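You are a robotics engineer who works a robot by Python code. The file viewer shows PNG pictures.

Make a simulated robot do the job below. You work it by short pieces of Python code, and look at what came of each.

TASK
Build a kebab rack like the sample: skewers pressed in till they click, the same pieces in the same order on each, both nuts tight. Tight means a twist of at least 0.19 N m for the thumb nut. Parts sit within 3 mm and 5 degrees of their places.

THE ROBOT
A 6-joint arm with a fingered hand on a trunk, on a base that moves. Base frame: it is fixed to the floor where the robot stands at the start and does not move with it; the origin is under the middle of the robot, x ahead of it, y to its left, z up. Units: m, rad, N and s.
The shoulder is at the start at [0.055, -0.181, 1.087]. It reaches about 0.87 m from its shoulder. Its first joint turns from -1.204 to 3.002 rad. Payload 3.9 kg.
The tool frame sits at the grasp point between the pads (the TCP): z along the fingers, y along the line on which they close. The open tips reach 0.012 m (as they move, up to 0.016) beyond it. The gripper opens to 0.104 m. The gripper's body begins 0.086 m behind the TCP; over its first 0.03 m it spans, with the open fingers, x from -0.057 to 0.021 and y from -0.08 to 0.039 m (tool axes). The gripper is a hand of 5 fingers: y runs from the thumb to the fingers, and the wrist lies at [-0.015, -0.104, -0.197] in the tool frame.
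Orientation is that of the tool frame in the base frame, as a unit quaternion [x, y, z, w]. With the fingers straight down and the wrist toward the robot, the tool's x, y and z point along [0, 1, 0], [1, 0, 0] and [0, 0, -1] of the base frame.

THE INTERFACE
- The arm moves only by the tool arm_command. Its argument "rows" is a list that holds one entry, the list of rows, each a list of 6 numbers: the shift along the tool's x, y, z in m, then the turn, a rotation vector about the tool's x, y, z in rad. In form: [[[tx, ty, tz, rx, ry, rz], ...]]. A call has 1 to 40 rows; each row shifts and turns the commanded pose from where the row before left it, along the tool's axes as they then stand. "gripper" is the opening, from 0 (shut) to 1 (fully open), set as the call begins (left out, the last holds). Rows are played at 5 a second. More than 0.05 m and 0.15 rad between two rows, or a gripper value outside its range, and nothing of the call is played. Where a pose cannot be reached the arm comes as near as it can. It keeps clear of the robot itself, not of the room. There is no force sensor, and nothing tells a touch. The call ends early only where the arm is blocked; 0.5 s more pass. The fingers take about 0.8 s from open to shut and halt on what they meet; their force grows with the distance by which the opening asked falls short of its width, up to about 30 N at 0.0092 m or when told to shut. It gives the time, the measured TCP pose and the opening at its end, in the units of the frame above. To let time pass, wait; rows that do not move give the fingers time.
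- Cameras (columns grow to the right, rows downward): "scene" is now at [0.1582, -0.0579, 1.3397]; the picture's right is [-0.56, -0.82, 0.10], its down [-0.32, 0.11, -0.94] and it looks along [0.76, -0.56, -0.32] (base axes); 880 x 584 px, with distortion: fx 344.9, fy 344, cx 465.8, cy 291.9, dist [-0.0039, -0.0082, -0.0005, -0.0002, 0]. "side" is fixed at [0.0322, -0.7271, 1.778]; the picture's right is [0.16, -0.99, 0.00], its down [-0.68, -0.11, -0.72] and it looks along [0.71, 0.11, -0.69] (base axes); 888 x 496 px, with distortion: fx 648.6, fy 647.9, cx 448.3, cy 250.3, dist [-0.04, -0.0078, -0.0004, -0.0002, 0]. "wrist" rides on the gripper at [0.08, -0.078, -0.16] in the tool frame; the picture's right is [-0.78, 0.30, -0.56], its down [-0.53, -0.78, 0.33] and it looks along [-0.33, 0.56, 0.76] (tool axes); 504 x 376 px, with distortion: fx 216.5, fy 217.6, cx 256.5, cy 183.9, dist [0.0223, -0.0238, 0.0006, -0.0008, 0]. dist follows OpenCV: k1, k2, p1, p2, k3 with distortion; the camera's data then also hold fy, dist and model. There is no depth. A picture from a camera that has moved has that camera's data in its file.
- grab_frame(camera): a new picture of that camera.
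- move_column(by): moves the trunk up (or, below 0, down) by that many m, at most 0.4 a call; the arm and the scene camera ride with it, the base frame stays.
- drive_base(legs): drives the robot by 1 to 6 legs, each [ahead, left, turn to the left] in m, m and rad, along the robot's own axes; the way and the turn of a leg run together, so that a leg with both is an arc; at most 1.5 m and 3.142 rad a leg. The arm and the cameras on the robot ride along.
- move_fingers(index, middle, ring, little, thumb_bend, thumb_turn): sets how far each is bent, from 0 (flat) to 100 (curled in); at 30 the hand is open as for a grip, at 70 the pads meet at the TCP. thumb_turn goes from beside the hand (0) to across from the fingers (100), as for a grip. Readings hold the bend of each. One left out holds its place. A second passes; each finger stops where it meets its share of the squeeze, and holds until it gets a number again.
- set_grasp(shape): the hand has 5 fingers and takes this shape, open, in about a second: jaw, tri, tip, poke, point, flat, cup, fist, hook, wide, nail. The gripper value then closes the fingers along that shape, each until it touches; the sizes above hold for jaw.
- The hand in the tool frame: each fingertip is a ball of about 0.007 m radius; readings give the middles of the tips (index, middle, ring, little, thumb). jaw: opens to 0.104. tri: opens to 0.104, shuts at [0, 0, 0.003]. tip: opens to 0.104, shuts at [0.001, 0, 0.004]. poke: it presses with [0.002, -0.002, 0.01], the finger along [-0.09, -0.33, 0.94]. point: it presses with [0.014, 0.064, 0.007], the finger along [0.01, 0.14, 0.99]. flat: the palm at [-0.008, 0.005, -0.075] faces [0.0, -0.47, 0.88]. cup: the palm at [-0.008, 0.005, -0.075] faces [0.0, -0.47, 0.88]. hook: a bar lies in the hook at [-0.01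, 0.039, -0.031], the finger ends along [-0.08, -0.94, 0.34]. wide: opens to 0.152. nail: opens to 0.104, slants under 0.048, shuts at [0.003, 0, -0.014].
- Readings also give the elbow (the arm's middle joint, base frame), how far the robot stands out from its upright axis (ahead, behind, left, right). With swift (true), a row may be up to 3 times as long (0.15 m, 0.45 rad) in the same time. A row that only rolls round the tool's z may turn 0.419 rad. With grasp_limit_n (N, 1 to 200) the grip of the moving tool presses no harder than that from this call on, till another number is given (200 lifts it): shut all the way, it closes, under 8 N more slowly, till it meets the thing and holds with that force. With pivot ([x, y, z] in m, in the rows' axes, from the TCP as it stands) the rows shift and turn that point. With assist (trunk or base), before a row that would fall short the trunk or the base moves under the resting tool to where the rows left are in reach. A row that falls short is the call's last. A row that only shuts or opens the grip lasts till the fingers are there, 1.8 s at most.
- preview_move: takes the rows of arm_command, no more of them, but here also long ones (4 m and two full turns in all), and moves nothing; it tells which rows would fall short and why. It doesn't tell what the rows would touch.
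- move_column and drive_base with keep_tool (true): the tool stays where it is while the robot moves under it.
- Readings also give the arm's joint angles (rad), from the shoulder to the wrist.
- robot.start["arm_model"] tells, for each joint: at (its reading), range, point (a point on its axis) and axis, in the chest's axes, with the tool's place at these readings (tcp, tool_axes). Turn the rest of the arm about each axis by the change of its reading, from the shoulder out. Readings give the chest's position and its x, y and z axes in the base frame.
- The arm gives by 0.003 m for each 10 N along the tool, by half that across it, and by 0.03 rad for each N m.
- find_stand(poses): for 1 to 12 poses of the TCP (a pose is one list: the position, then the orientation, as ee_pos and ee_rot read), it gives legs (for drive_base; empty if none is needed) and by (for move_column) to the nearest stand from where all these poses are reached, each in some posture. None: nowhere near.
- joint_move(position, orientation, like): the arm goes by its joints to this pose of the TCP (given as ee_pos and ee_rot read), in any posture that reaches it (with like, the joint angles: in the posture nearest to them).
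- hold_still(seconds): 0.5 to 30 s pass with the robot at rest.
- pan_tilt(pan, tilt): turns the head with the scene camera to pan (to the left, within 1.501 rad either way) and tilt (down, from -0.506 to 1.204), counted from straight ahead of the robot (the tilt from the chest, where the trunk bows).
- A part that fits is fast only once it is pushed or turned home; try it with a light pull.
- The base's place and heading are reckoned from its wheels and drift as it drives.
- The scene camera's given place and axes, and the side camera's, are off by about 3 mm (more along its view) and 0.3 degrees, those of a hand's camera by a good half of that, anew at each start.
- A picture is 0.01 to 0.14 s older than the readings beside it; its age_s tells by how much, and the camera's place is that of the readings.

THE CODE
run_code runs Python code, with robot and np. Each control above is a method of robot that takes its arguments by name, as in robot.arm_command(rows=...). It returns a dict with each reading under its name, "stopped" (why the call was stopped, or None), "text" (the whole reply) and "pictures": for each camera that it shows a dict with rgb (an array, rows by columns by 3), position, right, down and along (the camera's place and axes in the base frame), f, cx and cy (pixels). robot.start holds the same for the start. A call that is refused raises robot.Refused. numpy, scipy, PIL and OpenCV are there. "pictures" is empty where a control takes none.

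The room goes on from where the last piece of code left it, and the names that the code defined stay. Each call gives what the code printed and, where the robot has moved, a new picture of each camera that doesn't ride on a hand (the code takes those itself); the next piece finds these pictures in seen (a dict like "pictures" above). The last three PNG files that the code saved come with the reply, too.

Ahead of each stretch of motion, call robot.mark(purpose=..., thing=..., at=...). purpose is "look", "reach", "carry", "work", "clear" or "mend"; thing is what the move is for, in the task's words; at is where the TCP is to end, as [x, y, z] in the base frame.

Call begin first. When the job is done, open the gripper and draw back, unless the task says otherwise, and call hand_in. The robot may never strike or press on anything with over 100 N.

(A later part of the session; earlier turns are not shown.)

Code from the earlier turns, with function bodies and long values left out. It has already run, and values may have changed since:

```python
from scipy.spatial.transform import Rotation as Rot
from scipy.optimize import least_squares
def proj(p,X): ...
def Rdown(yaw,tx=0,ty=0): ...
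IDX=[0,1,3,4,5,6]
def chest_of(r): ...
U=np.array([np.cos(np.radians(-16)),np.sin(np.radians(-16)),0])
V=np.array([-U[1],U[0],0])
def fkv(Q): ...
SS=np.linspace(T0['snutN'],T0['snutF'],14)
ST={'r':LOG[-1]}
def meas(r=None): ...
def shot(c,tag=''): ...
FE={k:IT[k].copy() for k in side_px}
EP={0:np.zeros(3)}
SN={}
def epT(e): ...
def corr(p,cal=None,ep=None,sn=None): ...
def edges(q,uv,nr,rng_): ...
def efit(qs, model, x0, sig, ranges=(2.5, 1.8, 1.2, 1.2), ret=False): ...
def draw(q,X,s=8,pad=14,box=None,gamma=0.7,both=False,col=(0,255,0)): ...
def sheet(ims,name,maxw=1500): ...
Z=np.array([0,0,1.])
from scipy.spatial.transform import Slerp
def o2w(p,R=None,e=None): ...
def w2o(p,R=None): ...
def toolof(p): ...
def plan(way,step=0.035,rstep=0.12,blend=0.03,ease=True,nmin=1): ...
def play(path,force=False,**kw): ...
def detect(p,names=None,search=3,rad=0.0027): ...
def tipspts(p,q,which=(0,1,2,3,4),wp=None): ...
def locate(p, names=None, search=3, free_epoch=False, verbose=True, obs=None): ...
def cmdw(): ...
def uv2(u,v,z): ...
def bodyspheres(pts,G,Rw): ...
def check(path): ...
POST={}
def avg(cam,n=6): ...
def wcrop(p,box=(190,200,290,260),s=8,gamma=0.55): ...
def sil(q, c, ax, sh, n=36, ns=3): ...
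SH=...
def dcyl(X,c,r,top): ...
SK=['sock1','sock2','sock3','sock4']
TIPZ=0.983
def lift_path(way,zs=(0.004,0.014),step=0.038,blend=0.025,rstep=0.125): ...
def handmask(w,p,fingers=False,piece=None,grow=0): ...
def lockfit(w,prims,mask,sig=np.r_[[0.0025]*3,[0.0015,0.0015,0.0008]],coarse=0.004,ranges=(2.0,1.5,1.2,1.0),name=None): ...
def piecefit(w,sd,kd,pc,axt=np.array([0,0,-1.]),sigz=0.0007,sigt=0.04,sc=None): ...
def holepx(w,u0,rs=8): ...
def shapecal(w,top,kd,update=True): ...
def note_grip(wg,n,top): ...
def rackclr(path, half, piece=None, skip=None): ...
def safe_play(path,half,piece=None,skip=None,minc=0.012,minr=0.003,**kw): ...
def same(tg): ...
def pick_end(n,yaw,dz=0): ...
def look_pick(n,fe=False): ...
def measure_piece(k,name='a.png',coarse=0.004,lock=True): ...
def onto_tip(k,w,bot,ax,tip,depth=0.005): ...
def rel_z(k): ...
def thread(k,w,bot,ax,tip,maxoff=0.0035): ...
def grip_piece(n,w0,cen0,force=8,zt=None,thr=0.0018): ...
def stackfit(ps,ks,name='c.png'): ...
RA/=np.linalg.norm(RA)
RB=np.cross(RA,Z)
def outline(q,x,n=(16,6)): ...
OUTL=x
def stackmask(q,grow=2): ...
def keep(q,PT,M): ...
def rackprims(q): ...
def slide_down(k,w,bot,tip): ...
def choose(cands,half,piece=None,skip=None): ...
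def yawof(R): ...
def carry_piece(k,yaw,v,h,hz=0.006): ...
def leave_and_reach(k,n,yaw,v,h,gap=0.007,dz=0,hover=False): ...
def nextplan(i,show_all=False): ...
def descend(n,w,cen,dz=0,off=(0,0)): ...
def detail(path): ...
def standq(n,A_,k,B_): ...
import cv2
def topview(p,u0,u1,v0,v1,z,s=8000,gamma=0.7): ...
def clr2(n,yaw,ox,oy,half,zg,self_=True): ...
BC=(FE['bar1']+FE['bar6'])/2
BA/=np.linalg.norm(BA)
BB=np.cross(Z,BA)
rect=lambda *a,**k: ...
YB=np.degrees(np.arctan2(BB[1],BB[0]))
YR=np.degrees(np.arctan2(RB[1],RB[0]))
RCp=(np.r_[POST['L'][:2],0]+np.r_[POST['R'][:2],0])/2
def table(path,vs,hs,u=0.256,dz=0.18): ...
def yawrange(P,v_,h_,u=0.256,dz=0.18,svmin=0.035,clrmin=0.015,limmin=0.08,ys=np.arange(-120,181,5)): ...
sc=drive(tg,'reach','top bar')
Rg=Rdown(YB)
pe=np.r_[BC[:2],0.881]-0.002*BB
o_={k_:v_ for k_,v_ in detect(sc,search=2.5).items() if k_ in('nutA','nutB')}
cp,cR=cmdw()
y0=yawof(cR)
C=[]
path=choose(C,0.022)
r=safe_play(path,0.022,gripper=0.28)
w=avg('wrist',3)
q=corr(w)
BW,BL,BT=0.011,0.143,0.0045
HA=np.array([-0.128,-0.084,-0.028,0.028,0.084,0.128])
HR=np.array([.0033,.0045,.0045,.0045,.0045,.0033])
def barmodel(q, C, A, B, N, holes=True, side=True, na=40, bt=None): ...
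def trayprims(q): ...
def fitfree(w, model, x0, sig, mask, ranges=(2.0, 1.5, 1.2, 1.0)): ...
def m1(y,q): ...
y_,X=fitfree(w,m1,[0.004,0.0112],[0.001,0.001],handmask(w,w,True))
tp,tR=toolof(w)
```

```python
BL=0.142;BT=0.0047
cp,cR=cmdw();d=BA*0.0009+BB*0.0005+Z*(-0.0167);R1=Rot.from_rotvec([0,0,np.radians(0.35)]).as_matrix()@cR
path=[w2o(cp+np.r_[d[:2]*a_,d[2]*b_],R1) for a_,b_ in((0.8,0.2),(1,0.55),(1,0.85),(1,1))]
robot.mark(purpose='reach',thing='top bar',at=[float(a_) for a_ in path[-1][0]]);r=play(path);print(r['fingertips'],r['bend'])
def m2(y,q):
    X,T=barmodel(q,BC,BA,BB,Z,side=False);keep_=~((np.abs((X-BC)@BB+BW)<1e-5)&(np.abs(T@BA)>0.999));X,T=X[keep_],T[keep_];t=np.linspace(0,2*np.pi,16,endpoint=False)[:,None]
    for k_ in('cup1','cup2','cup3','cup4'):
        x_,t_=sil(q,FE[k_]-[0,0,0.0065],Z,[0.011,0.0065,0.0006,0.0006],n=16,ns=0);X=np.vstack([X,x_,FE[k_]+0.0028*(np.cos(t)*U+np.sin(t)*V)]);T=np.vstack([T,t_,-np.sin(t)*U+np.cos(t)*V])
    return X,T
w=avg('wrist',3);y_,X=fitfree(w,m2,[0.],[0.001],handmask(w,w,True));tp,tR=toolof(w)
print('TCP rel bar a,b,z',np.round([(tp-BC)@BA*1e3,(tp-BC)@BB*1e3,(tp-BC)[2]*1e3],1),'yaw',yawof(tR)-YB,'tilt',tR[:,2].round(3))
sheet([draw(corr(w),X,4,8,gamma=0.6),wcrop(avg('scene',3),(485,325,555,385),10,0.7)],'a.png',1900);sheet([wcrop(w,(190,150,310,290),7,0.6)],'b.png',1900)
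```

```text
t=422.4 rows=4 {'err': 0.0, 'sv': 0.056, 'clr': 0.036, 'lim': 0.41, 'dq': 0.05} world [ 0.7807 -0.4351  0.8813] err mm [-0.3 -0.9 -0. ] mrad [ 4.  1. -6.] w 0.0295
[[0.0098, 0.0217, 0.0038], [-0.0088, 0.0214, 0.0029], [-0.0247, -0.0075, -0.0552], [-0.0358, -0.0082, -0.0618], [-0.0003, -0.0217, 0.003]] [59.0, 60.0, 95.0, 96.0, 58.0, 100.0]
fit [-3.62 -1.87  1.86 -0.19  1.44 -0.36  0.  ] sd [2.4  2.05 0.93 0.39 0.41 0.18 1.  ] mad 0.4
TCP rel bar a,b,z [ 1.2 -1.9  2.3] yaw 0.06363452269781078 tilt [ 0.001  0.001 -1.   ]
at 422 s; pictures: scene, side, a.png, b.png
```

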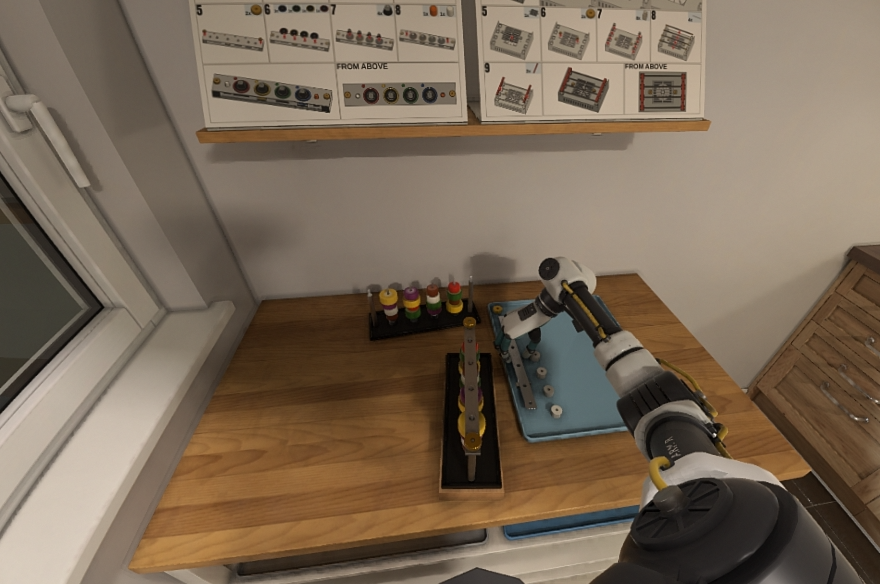

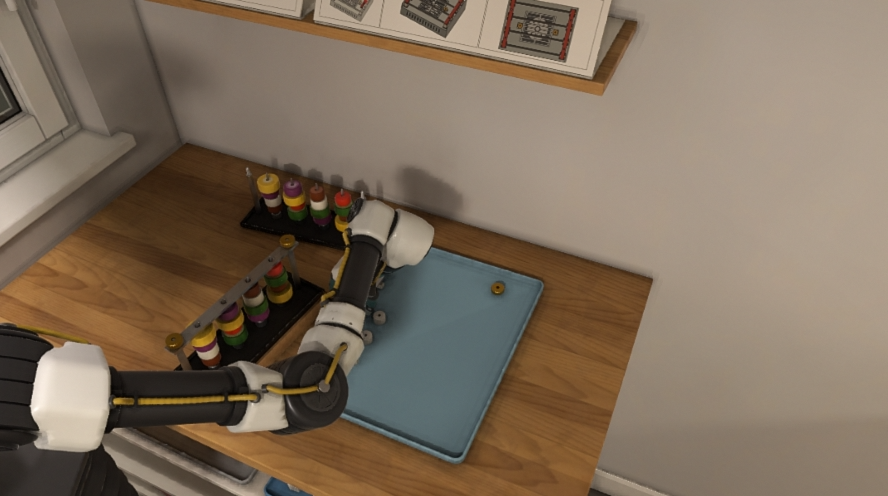

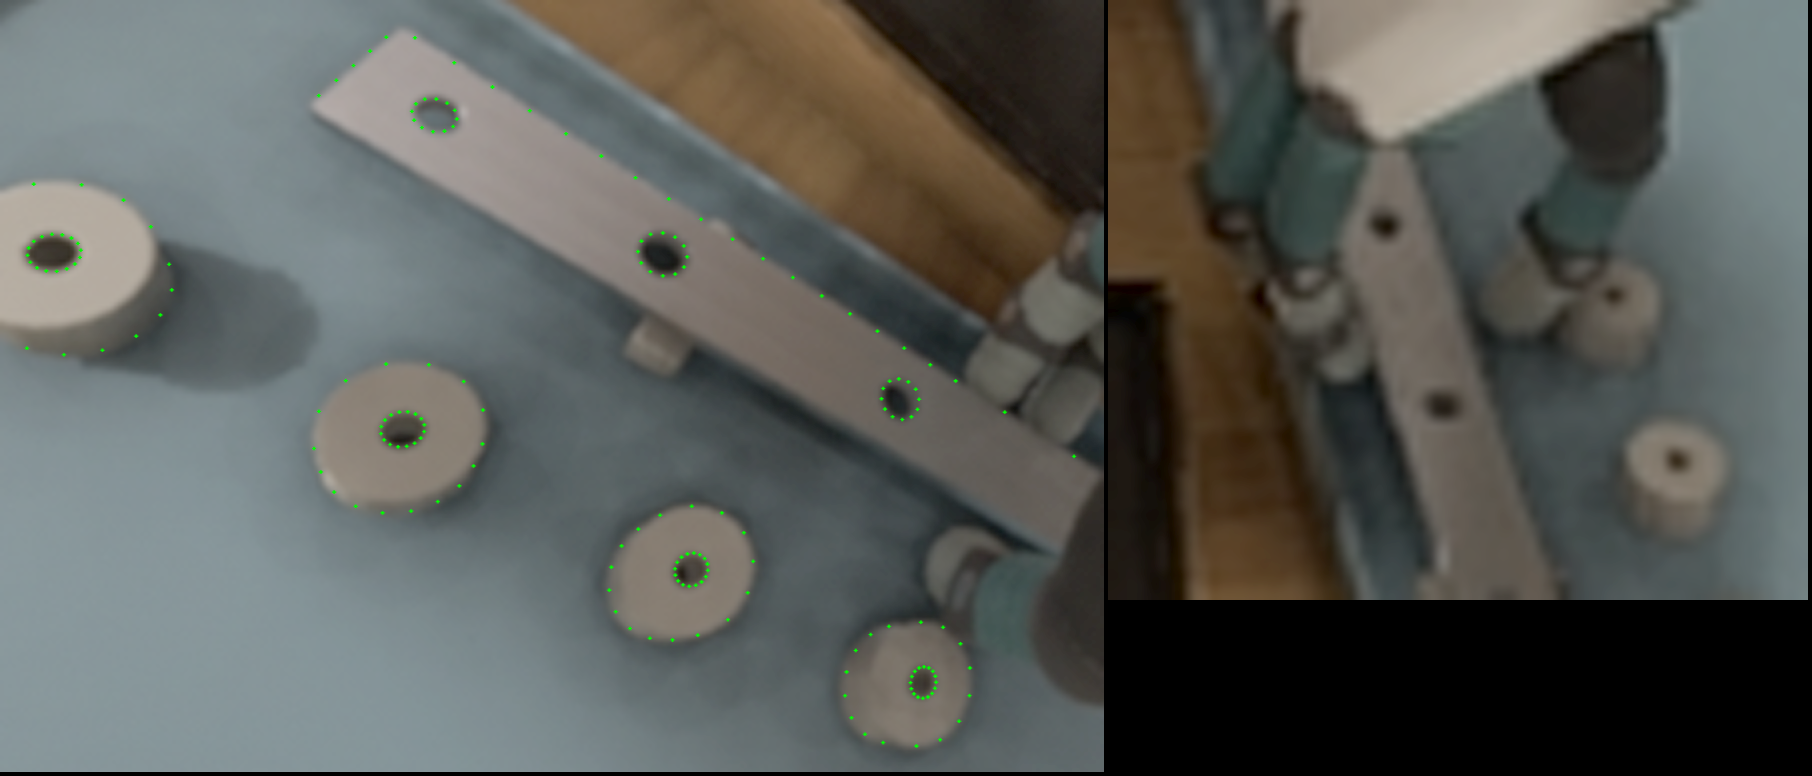

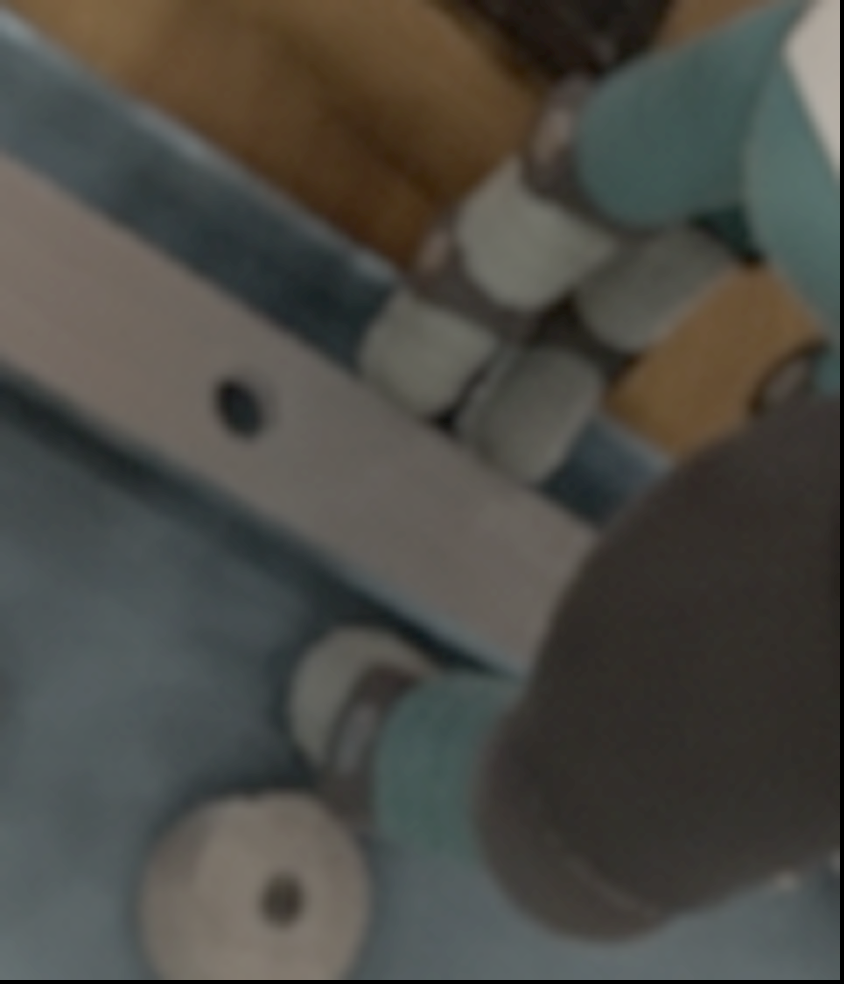

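```python
cp,cR=cmdw();robot.mark(purpose='reach',thing='top bar',at=[float(a_) for a_ in w2o(cp-[0,0,0.0008])])
r=play([w2o(cp-[0,0,0.0008],cR)]*4,gripper=0,grasp_limit_n=14);print(r['fingertips'],r['bend'])
def barpose(y,C0,A0,B0):
    # y: shift along a,b,z and turn about a,b,z
    N0=np.cross(A0,B0);M=np.c_[A0,B0,N0];Rr=Rot.from_rotvec(M@np.array(y[3:6])).as_matrix();return C0+M@np.array(y[:3]),Rr@A0,Rr@B0,Rr@N0
def m3(y,q):
    C,A,B,N=barpose(y,BC,BA,BB);X,T=barmodel(q,C,A,B,N,side=False);X0,T0=barmodel(q,BC,BA,BB,Z,side=False);keep_=~((np.abs((X0-BC)@BB+BW)<1e-5)&(np.abs(T0@BA)>0.999));X,T=X[keep_],T[keep_];t=np.linspace(0,2*np.pi,16,endpoint=False)[:,None]
    for k_ in('cup1','cup2','cup3','cup4'):
        x_,t_=sil(q,FE[k_]-[0,0,0.0065],Z,[0.011,0.0065,0.0006,0.0006],n=16,ns=0);X=np.vstack([X,x_,FE[k_]+0.0028*(np.cos(t)*U+np.sin(t)*V)]);T=np.vstack([T,t_,-np.sin(t)*U+np.cos(t)*V])
    return X,T
w0=w;wg=avg('wrist',3);y_,X=fitfree(wg,m3,np.zeros(6),[.0005,.0015,.0003,.02,.003,.01],handmask(wg,wg,True));tp,tR=toolof(wg)
C,A,B,N=barpose(y_,BC,BA,BB);BH=dict(C=(C-tp)@tR,A=A@tR,B=B@tR);print({k_:v_.round(4) for k_,v_ in BH.items()})
sheet([draw(corr(wg),X,4,8,gamma=0.6),wcrop(avg('scene',3),(485,325,555,385),10,0.7)],'a.png',1900);sheet([wcrop(wg,(190,150,310,290),7,0.6)],'b.png',1900)
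```

```text
t=424.0 rows=4 {'err': 0.0, 'sv': 0.056, 'clr': 0.036, 'lim': 0.42, 'dq': 0.03} world [ 0.7812 -0.4349  0.8814] err mm [ 0.2 -0.7  0.9] mrad [ 4.  1. -6.] w 0.0169
[[0.0096, 0.0149, 0.0037], [-0.0093, 0.0147, 0.004], [-0.0232, -0.0066, -0.064], [-0.0355, -0.0067, -0.0674], [0.0002, -0.0173, 0.0029]] [64.0, 64.0, 100.0, 100.0, 63.0, 100.0]
fit [-0.65 -2.46 -1.83  0.21  0.69 -0.66  0.07 -1.87  0.06  6.92  0.78  1.63] sd [ 2.7   2.16  1.06  0.41  0.46  0.18  0.14  0.26  0.26 14.49  2.57  2.36] mad 0.24
{'C': array([ 0.0006, -0.001 ,  0.0016]), 'A': array([-1.    ,  0.0015,  0.0015]), 'B': array([ 0.0015,  1.    , -0.0024])}
at 424 s; pictures: scene, side, a.png, b.png
```

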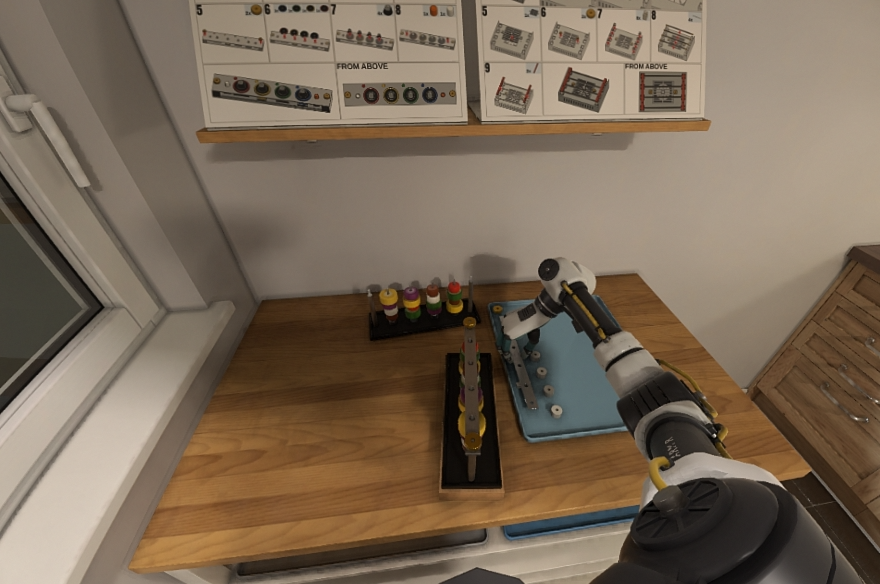

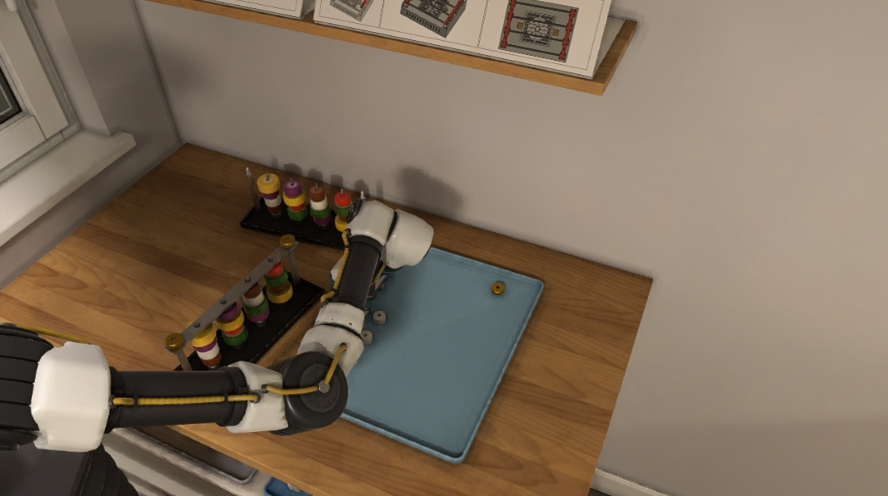

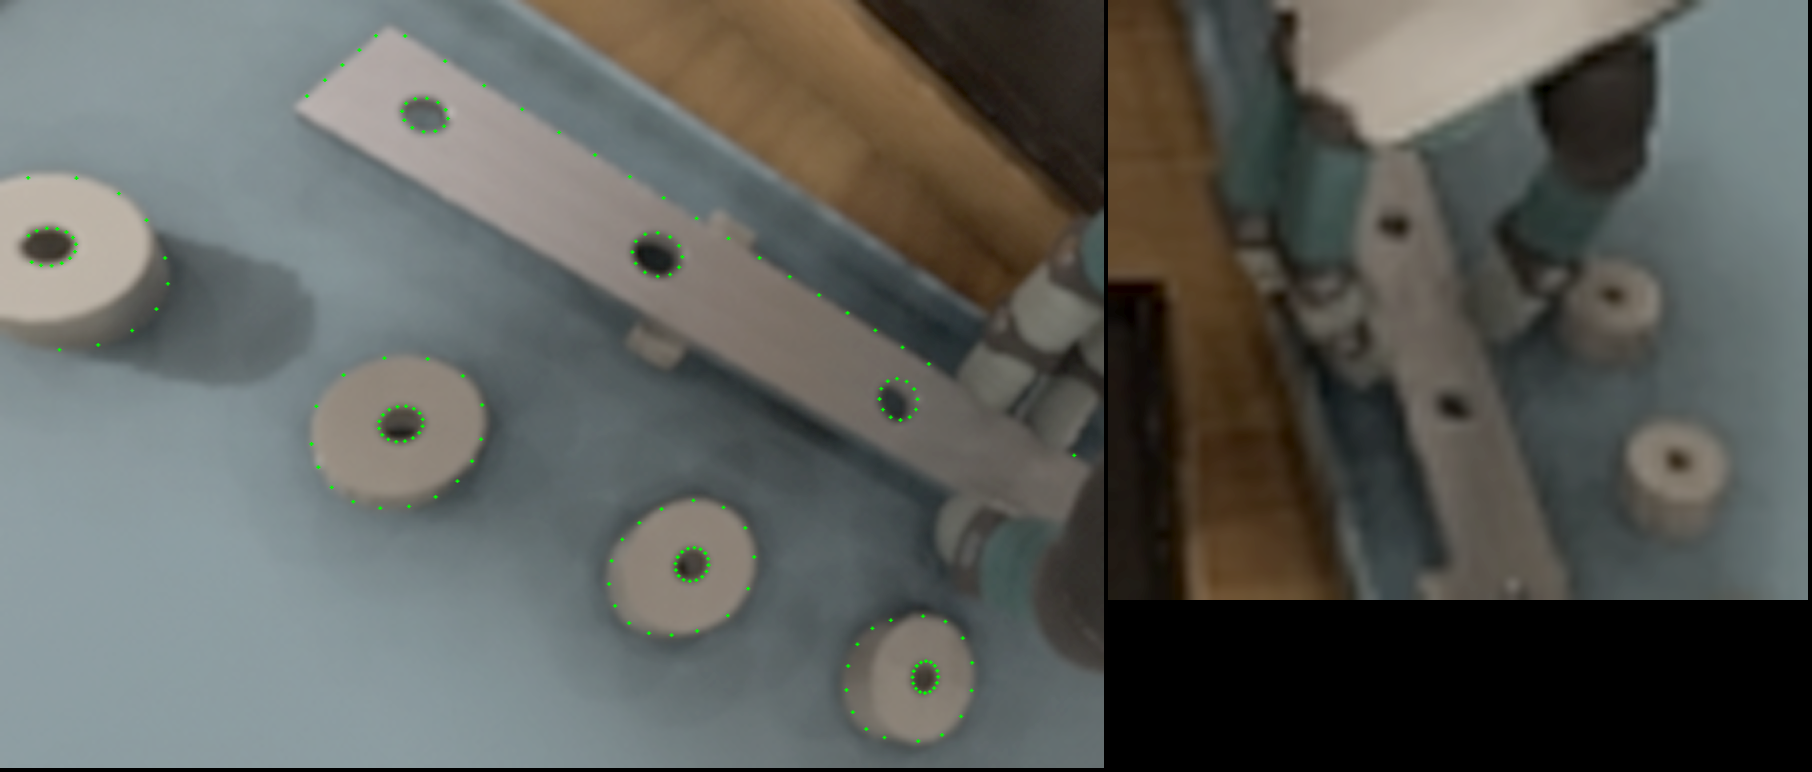

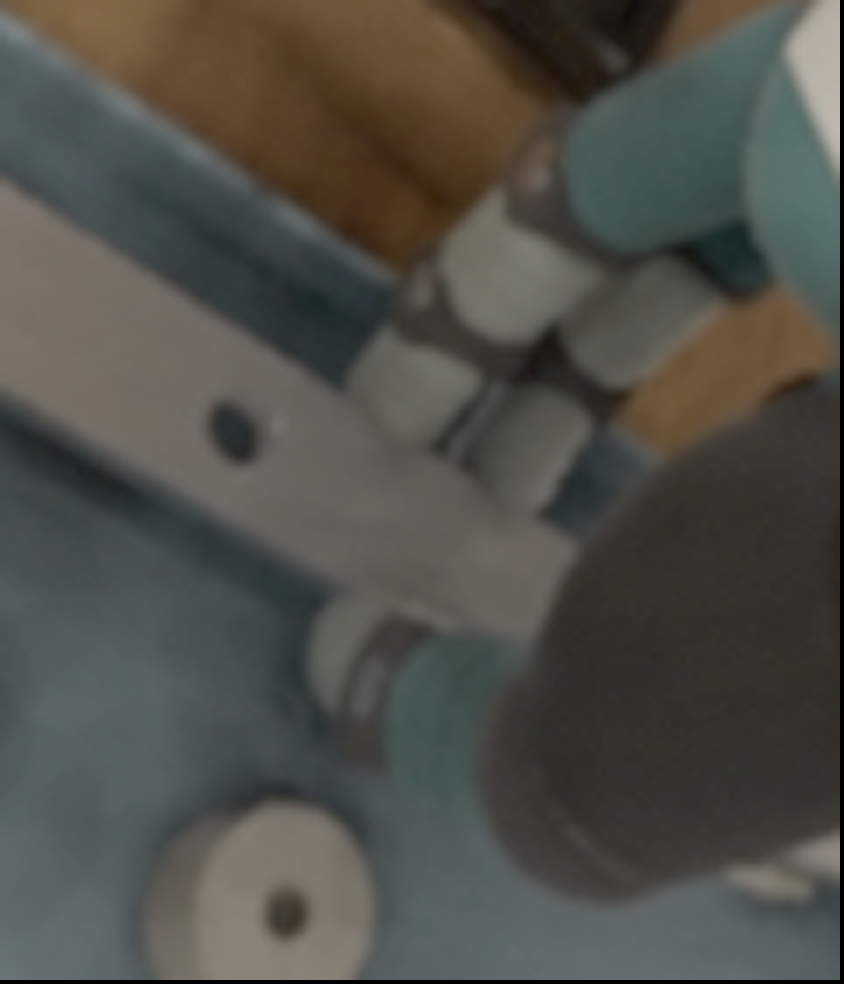

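```python
print(SS.shape,np.round(np.c_[SS@U,SS@V,SS[:,2]][[0,1,-2,-1]],3))
def barclr(path,zfree=0.895):
    a=np.linspace(-BL,BL,30);P=np.vstack([BH['C']+a[:,None]*BH['A']+sg*BW*BH['B']+[0,0,BT] for sg in(-1,0,1)]);pp=[ST['cmd']]+list(path);b=[9,9,9]
    for (p0,R0),(p1,R1) in zip(pp,pp[1:]):
        sl=Slerp([0,1],Rot.from_matrix(np.array([R0,R1])))
        for t in(.33,.66,1):
            p,R=o2w(p0+(p1-p0)*t,sl(t).as_matrix());X=p+P@R.T
            d=X[:,None]-SS[None];d[...,2]=np.maximum(d[...,2],0);b[0]=min(b[0],np.linalg.norm(d,axis=2).min()-0.023)
            D=[dcyl(X,POST[s_],0.006,0.988) for s_ in 'LR']+[dcyl(X,FE[s_],0.0025,TIPZ) for s_ in SK]+[dcyl(X,FE[s_],0.022,0.966) for s_ in SK];b[1]=min(b[1],np.min(D));b[2]=min(b[2],1.175-(X@U).max())
    return np.round(b,4)
Rr_=np.c_[-RA if (-RA)@(Rdown(YR)@BH['A'])>0 else RA,RB,Z];print(Rr_,np.linalg.det(Rr_))
Mh=np.c_[BH['A'],BH['B'],np.cross(BH['A'],BH['B'])];Rt=Rot.from_matrix(Rr_@np.linalg.inv(Mh)).as_matrix();print(yawof(Rt),Rt[:,2])
Pt=np.r_[RCp[:2],0.9875+0.010+BT]-Rt@BH['C'];cp,cR=cmdw();print(Pt)
C=[]
for w1 in((0.93,-0.2,0.975,65),(0.95,-0.2,0.99,55),(0.93,-0.2,0.99,60)):
  for w2 in((1.01,-0.15,1.012,25),(1.01,-0.13,1.012,25),(1.0,-0.15,1.012,30),(1.02,-0.13,1.012,15)):
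    way=[(cp+[0,0,0.045],cR)]+[(uv2(*w_[:3]),Rdown(w_[3])) for w_ in(w1,w2)]+[(np.r_[Pt[:2],1.012],Rt),(Pt,Rt)]
    p=lift_path(way,zs=(0.003,0.008,0.016),step=0.033,rstep=0.10);p=p+p[-1:];C.append(p);print(w1,w2,len(p),check(p),barclr(p),rackclr(p,0.016))
```

```text
(14, 3) [[ 0.602 -0.064  1.018]
 [ 0.622 -0.066  1.007]
 [ 0.836 -0.089  1.007]
 [ 0.856 -0.091  1.018]]
[[-0.1595  0.9872  0.    ]
 [-0.9872 -0.1595  0.    ]
 [-0.      0.      1.    ]] 1.0
-9.259830529339457 [-0.0026 -0.0011 -1.    ]
[ 1.0032 -0.2787  1.0038]
(0.93, -0.2, 0.975, 65) (1.01, -0.15, 1.012, 25) 22 {'err': 0.0, 'sv': 0.051, 'clr': 0.039, 'lim': 0.33, 'dq': 0.14} [-0.0222  0.0095  0.0661] 0.0178
(0.93, -0.2, 0.975, 65) (1.01, -0.13, 1.012, 25) 22 {'err': 0.0, 'sv': 0.051, 'clr': 0.039, 'lim': 0.33, 'dq': 0.13} [-0.0203  0.0095  0.0661] 0.0178
(0.93, -0.2, 0.975, 65) (1.0, -0.15, 1.012, 30) 22 {'err': 0.0, 'sv': 0.051, 'clr': 0.039, 'lim': 0.33, 'dq': 0.13} [-0.0222  0.0095  0.0674] 0.0178
(0.93, -0.2, 0.975, 65) (1.02, -0.13, 1.012, 15) 22 {'err': 0.0, 'sv': 0.051, 'clr': 0.039, 'lim': 0.33, 'dq': 0.15} [-0.019   0.0095  0.0725] 0.016
(0.95, -0.2, 0.99, 55) (1.01, -0.15, 1.012, 25) 22 {'err': 0.0, 'sv': 0.052, 'clr': 0.039, 'lim': 0.38, 'dq': 0.13} [-0.0165  0.0095  0.0658] 0.0178
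(0.95, -0.2, 0.99, 55) (1.01, -0.13, 1.012, 25) 22 {'err': 0.0, 'sv': 0.052, 'clr': 0.039, 'lim': 0.38, 'dq': 0.13} [-0.0227  0.0095  0.0658] 0.0178
(0.95, -0.2, 0.99, 55) (1.0, -0.15, 1.012, 30) 22 {'err': 0.0, 'sv': 0.052, 'clr': 0.039, 'lim': 0.38, 'dq': 0.13} [-0.0188  0.0095  0.0676] 0.0178
(0.95, -0.2, 0.99, 55) (1.02, -0.13, 1.012, 15) 22 {'err': 0.0, 'sv': 0.052, 'clr': 0.039, 'lim': 0.38, 'dq': 0.15} [-0.0199  0.0095  0.0721] 0.0161
(0.93, -0.2, 0.99, 60) (1.01, -0.15, 1.012, 25) 22 {'err': 0.0, 'sv': 0.054, 'clr': 0.039, 'lim': 0.36, 'dq': 0.13} [-0.0207  0.0095  0.0668] 0.0178
(0.93, -0.2, 0.99, 60) (1.01, -0.13, 1.012, 25) 22 {'err': 0.0, 'sv': 0.054, 'clr': 0.039, 'lim': 0.36, 'dq': 0.13} [-0.02    0.0095  0.0668] 0.0178
(0.93, -0.2, 0.99, 60) (1.0, -0.15, 1.012, 30) 22 {'err': 0.0, 'sv': 0.054, 'clr': 0.039, 'lim': 0.36, 'dq': 0.13} [-0.0186  0.0095  0.0678] 0.0178
(0.93, -0.2, 0.99, 60) (1.02, -0.13, 1.012, 15) 22 {'err': 0.0, 'sv': 0.054, 'clr': 0.039, 'lim': 0.36, 'dq': 0.15} [-0.0194  0.0095  0.0738] 0.0162
at 424 s; pictures: none, as the robot has not moved
```

```python
C=[]
for w1 in((0.91,-0.2,1.045,68),(0.93,-0.2,1.05,62),(0.94,-0.195,1.05,56)):
  for w2 in((1.0,-0.12,1.055,25),(1.01,-0.10,1.052,15),(1.02,-0.08,1.05,10)):
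    way=[(cp+[0,0,0.045],cR)]+[(uv2(*w_[:3]),Rdown(w_[3])) for w_ in(w1,w2)]+[(np.r_[Pt[:2],1.025],Rt),(Pt,Rt)]
    p=lift_path(way,zs=(0.003,0.008,0.016),step=0.034,rstep=0.105);p=p+p[-1:];C.append(p);print(w1,w2,len(p),check(p),barclr(p),rackclr(p,0.016))
```

```text
(0.91, -0.2, 1.045, 68) (1.0, -0.12, 1.055, 25) 24 {'err': 0.0, 'sv': 0.054, 'clr': 0.039, 'lim': 0.22, 'dq': 0.13} [0.0038 0.0095 0.0761] 0.0208
(0.91, -0.2, 1.045, 68) (1.01, -0.1, 1.052, 15) 24 {'err': 0.0, 'sv': 0.054, 'clr': 0.039, 'lim': 0.22, 'dq': 0.14} [0.0018 0.0095 0.0832] 0.0208
(0.91, -0.2, 1.045, 68) (1.02, -0.08, 1.05, 10) 24 {'err': 0.0, 'sv': 0.054, 'clr': 0.039, 'lim': 0.22, 'dq': 0.14} [0.0002 0.0095 0.0826] 0.0208
(0.93, -0.2, 1.05, 62) (1.0, -0.12, 1.055, 25) 23 {'err': 0.0, 'sv': 0.053, 'clr': 0.039, 'lim': 0.25, 'dq': 0.14} [0.0061 0.0095 0.0755] 0.0208
(0.93, -0.2, 1.05, 62) (1.01, -0.1, 1.052, 15) 23 {'err': 0.0, 'sv': 0.053, 'clr': 0.039, 'lim': 0.25, 'dq': 0.15} [0.0043 0.0095 0.0816] 0.0208
(0.93, -0.2, 1.05, 62) (1.02, -0.08, 1.05, 10) 23 {'err': 0.0, 'sv': 0.053, 'clr': 0.039, 'lim': 0.25, 'dq': 0.14} [0.0034 0.0095 0.0805] 0.0208
(0.94, -0.195, 1.05, 56) (1.0, -0.12, 1.055, 25) 22 {'err': 0.0, 'sv': 0.054, 'clr': 0.039, 'lim': 0.3, 'dq': 0.14} [0.0052 0.0095 0.0757] 0.0208
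(0.94, -0.195, 1.05, 56) (1.01, -0.1, 1.052, 15) 22 {'err': 0.0, 'sv': 0.054, 'clr': 0.039, 'lim': 0.3, 'dq': 0.15} [0.0043 0.0095 0.0816] 0.0208
(0.94, -0.195, 1.05, 56) (1.02, -0.08, 1.05, 10) 22 {'err': 0.0, 'sv': 0.054, 'clr': 0.039, 'lim': 0.3, 'dq': 0.14} [0.0035 0.0095 0.0807] 0.0208
at 424 s; pictures: none, as the robot has not moved
```

```python
path=C[3];robot.mark(purpose='carry',thing='top bar',at=[float(a_) for a_ in w2o(Pt-[0,0,0.025])])
r=play(path[:5]);print(r['fingertips'])
def barfit(w,others=None,sig=(.001,.001,.0007,.02,.015,.015),mask=None):
    # bar pose in the tool frame from the wrist picture alone
    w.setdefault('_c',{});q=corr(w);tp,tR=toolof(w);C0,A0,B0=tp+tR@BH['C'],tR@BH['A'],tR@BH['B'];q['mask']=handmask(w,w,True) if mask is None else mask
    X0,T0=barmodel(q,C0,A0,B0,np.cross(A0,B0),side=False);low=(np.abs((X0-C0)@B0+BW)<1e-5)&(np.abs(T0@A0)>0.999)
    uv=proj(q,X0);ok=(uv[:,0]>5)&(uv[:,0]<498)&(uv[:,1]>5)&(uv[:,1]<370);ok[ok]=~q['mask'][uv[ok,1].round().astype(int),uv[ok,0].round().astype(int)]
    def m(y,q):
        C,A,B,N=barpose(y,C0,A0,B0);X,T=barmodel(q,C,A,B,N,side=False);return X[ok&~low],T[ok&~low]
    y,s_=efit([q],m,np.zeros(6),sig,ranges=(2.5,1.8,1.2,1.0));C,A,B,N=barpose(y,C0,A0,B0)
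    print('bar moved in hand',(y*1e3).round(1),'sd',(s_*1e3).round(1));return dict(C=(C-tp)@tR,A=A@tR,B=B@tR),m(y,q)[0]
w=avg('wrist',3);b_,X=barfit(w);b0_,_=barfit(wg)
sheet([draw(corr(w),X,4,8,gamma=0.6),wcrop(avg('scene',3),(470,290,580,420),6,0.7)],'a.png',1900)
```

```text
t=425.6 rows=5 {'err': 0.0, 'sv': 0.056, 'clr': 0.039, 'lim': 0.37, 'dq': 0.06} world [ 0.7868 -0.4366  0.9408] err mm [-1.7 -0.5  0.3] mrad [ 2.  2. -2.] w 0.0169
[[0.0096, 0.0149, 0.0037], [-0.0093, 0.0147, 0.004], [-0.0246, -0.0046, -0.065], [-0.0376, -0.0056, -0.0711], [0.0018, -0.0166, 0.0031]]
bar moved in hand [-0.4 -0.4 -0.2  9.3  7.4 -9.8] sd [ 0.1  0.3  0.5 12.8  5.1  2.9]
bar moved in hand [ 0.2 -0.1  0.   5.6  3.6  1.4] sd [ 0.1  0.3  0.5 12.4  5.6  3. ]
at 426 s; pictures: scene, side, a.png
```

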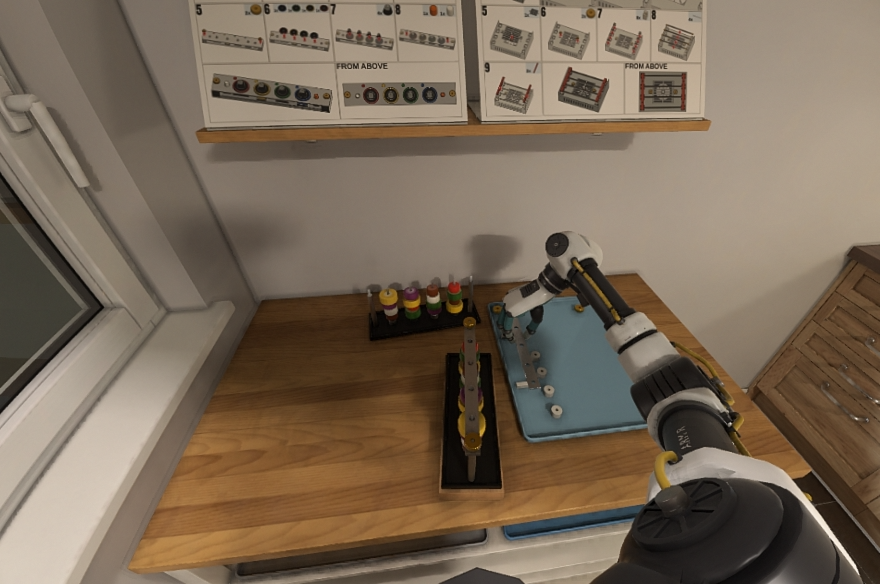

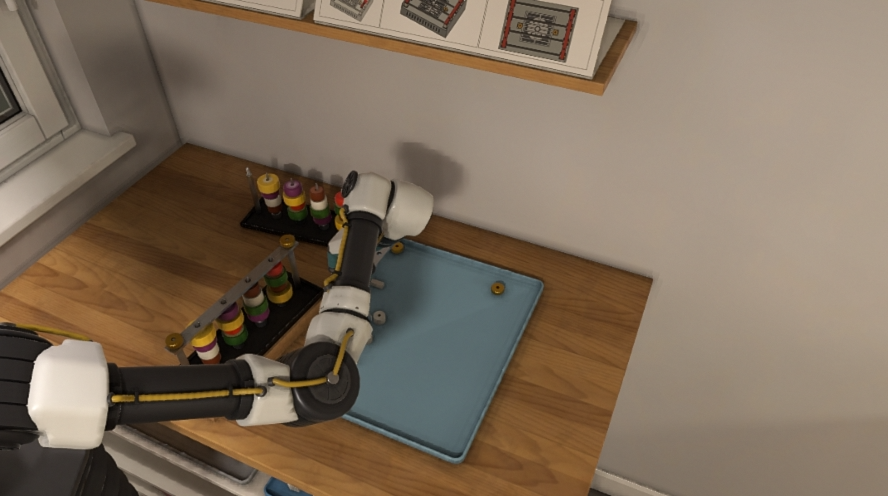

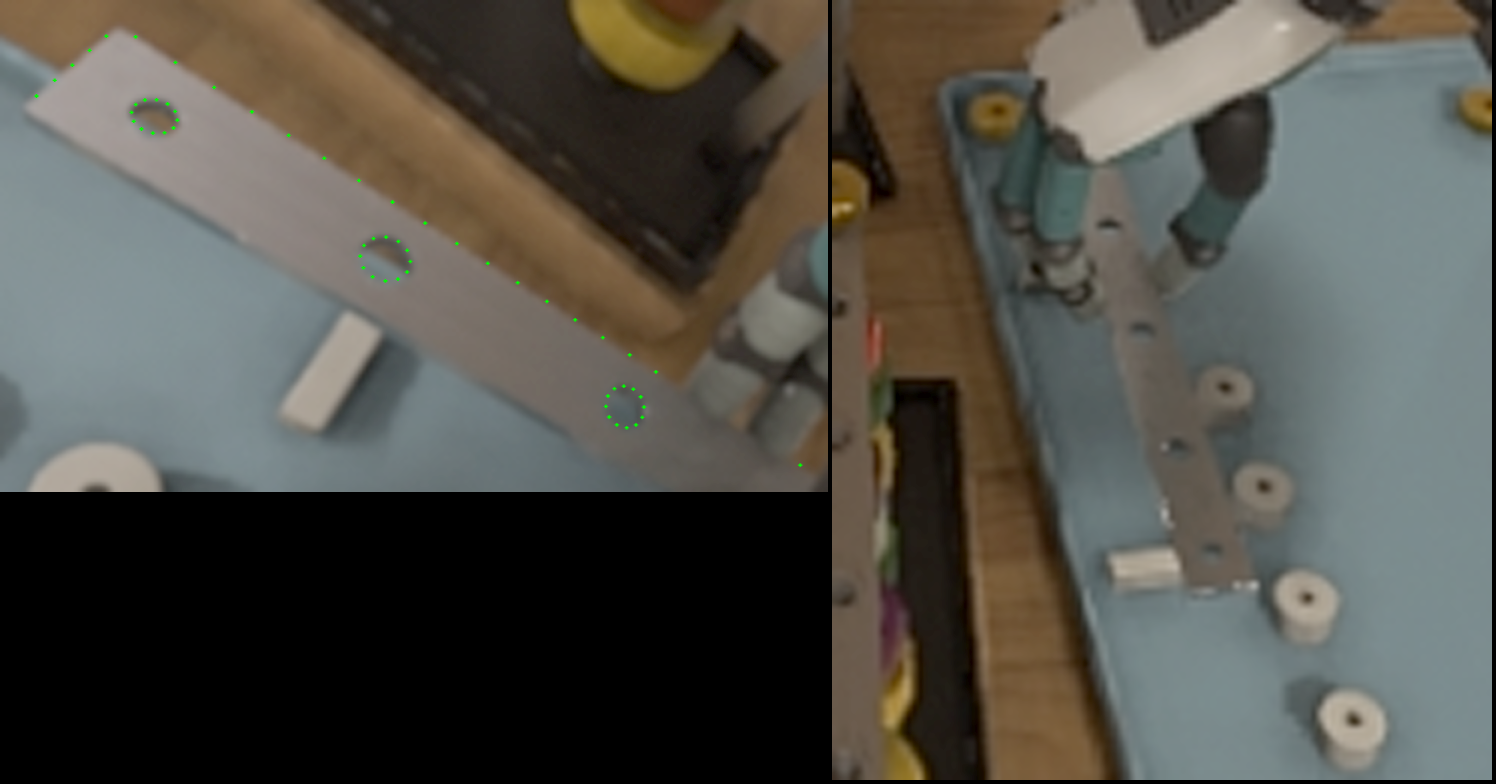

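```python
BH0=dict(BH);Mh=np.c_[b_['A'],b_['B'],np.cross(b_['A'],b_['B'])];Mo=np.c_[BH['A'],BH['B'],np.cross(BH['A'],BH['B'])];Mh=Slerp([0,1],Rot.from_matrix(np.array([Mo,Mh])))(0.7).as_matrix()
BH=dict(C=(BH['C']+b_['C'])/2,A=Mh[:,0],B=Mh[:,1]);Rt=Rot.from_matrix(Rr_@Mh.T).as_matrix();Pt=np.r_[RCp[:2],0.9875+0.009+BT]-Rt@BH['C']
way=[(uv2(0.93,-0.2,1.05),Rdown(62)),(uv2(1.0,-0.12,1.055),Rdown(25)),(np.r_[Pt[:2],1.025],Rt),(Pt,Rt)]
path=plan([w2o(*a_) for a_ in way],step=0.034,rstep=0.105,blend=0.025);path=path+path[-1:];print(len(path),check(path),barclr(path),rackclr(path,0.016))
assert barclr(path).min()>0.003
r=safe_play(path,0.016);print(r['fingertips'])
w=avg('wrist',4);sd=avg('side',6);sc=avg('scene',6)
sheet([wcrop(w,(40,20,504,376),2.2,0.6),wcrop(sd,(225,140,395,255),5,0.7)],'a.png',1900);sheet([wcrop(sc,(355,260,495,345),8,0.7)],'b.png',1900)
```

```text
19 {'err': 0.0, 'sv': 0.053, 'clr': 0.039, 'lim': 0.24, 'dq': 0.13} [0.0066 0.0085 0.0763] 0.0203
rack gap 0.0203 t=429.9 rows=19 {'err': 0.0, 'sv': 0.053, 'clr': 0.039, 'lim': 0.24, 'dq': 0.13} world [ 1.0015 -0.2787  1.0035] err mm [-1.8  0.2  0.6] mrad [ 0.  2. -4.] w 0.0179
[[0.0078, 0.0147, 0.0029], [-0.0088, 0.0145, 0.0026], [-0.0249, -0.0038, -0.0649], [-0.0376, -0.0056, -0.0711], [0.0, -0.0164, 0.003]]
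at 430 s; pictures: scene, side, a.png, b.png
```

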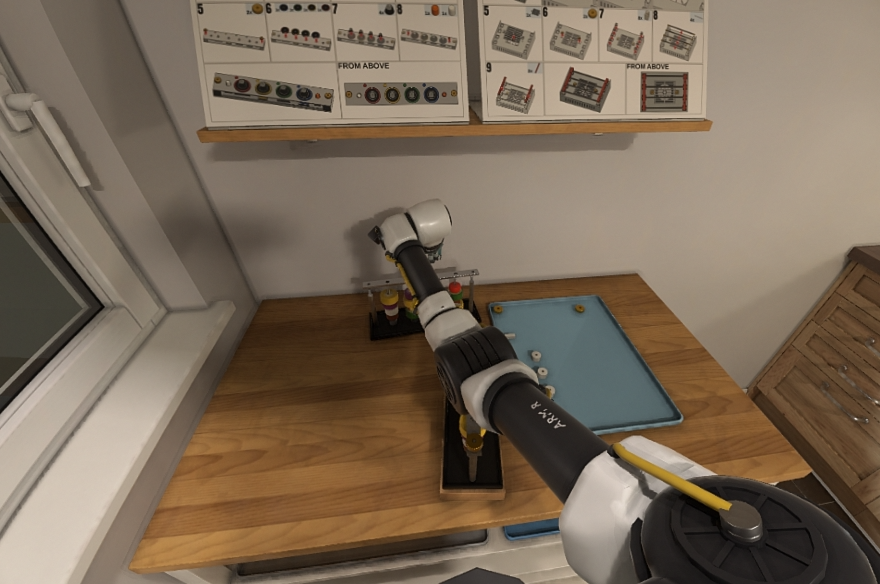

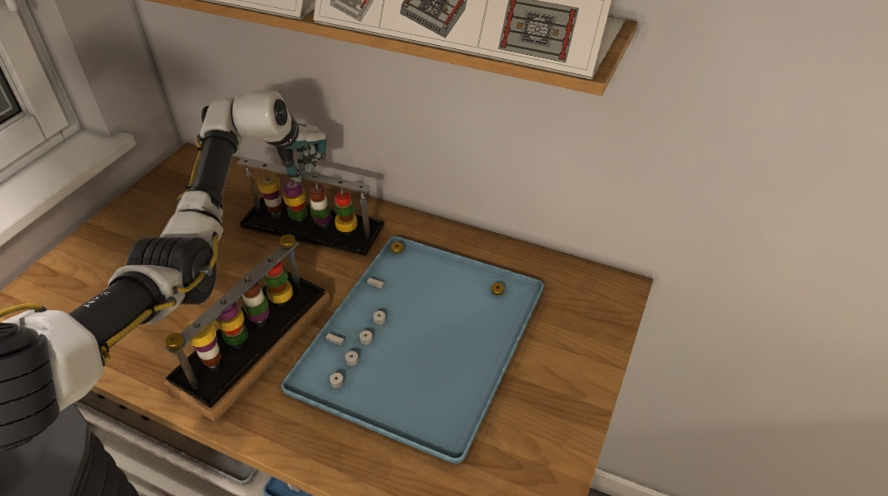

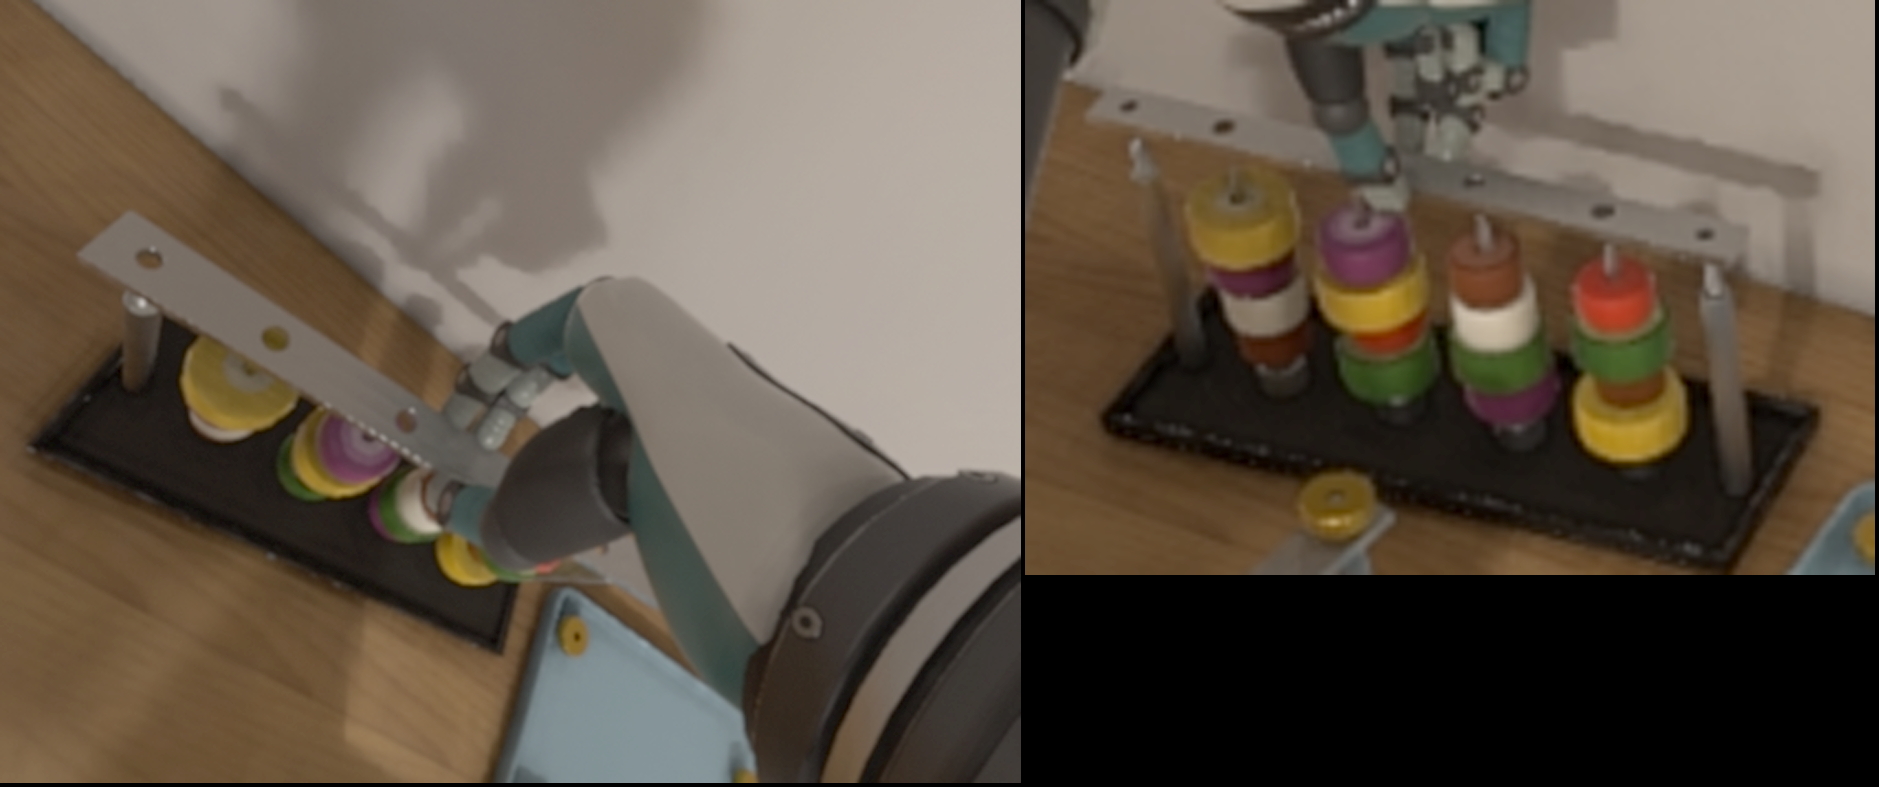

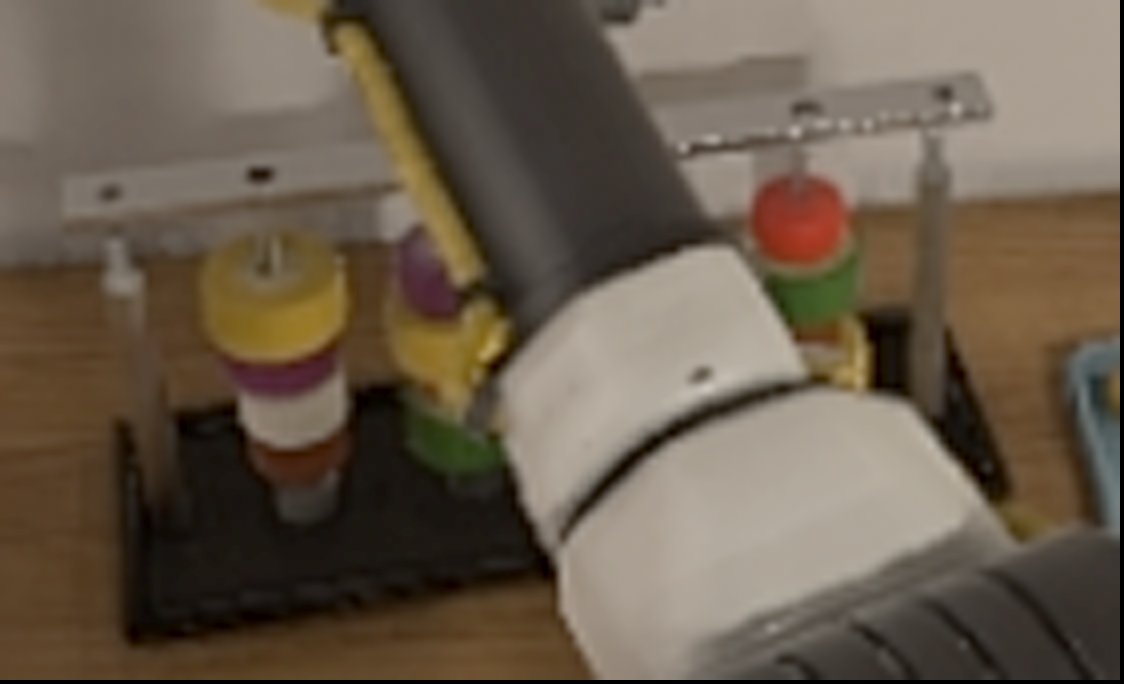

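```python
print(OUTL)
def barmask(q,C,A,B,N,grow=2):
    P=np.array([C+sa*BL*A+sb*BW*B-sz*BT*N for sa in(-1,1) for sb in(-1,1) for sz in(0,1)]);M=np.zeros(q['rgb'].shape[:2],np.uint8)
    cv2.fillConvexPoly(M,cv2.convexHull(proj(q,P).round().astype(np.int32)),1);return cv2.dilate(M,np.ones((2*grow+1,)*2,np.uint8))>0
def inmask(q,X,M):
    uv=proj(q,X);H,W=M.shape;ok=(uv[:,0]>6)&(uv[:,0]<W-7)&(uv[:,1]>6)&(uv[:,1]<H-7);ok[ok]=~M[uv[ok,1].round().astype(int),uv[ok,0].round().astype(int)];return ok
def armmask(p,grow=2):
    q=corr(p);ch=chest_of(ST['r']);pp,R,pts,_=fkv(np.array(ST['r']['joint angles'])[IDX][None]);Rz,t=epT(EP[max(EP)]);pw=(pts@ch[1].T+ch[0])@Rz.T+t;G,Rw=o2w(*meas())
    A,rad=bodyspheres(pw,G[None],Rw[None]);A=A[0];M=np.zeros(q['rgb'].shape[:2],np.uint8)
    for i in range(15):
        for t_ in np.linspace(0,1,4):
            X=A[i]*(1-t_)+A[i+1]*t_;d=(X-q['position'])@q['along']
            if d>0.1: uv=proj(q,X)[0];cv2.circle(M,(int(uv[0]),int(uv[1])),int(rad[i]*q['f']/d+grow),1,-1)
    return M>0
```

```text
[0.1447 0.1463 0.051  0.0483 0.8709 0.8585]
at 430 s; pictures: none, as the robot has not moved
```

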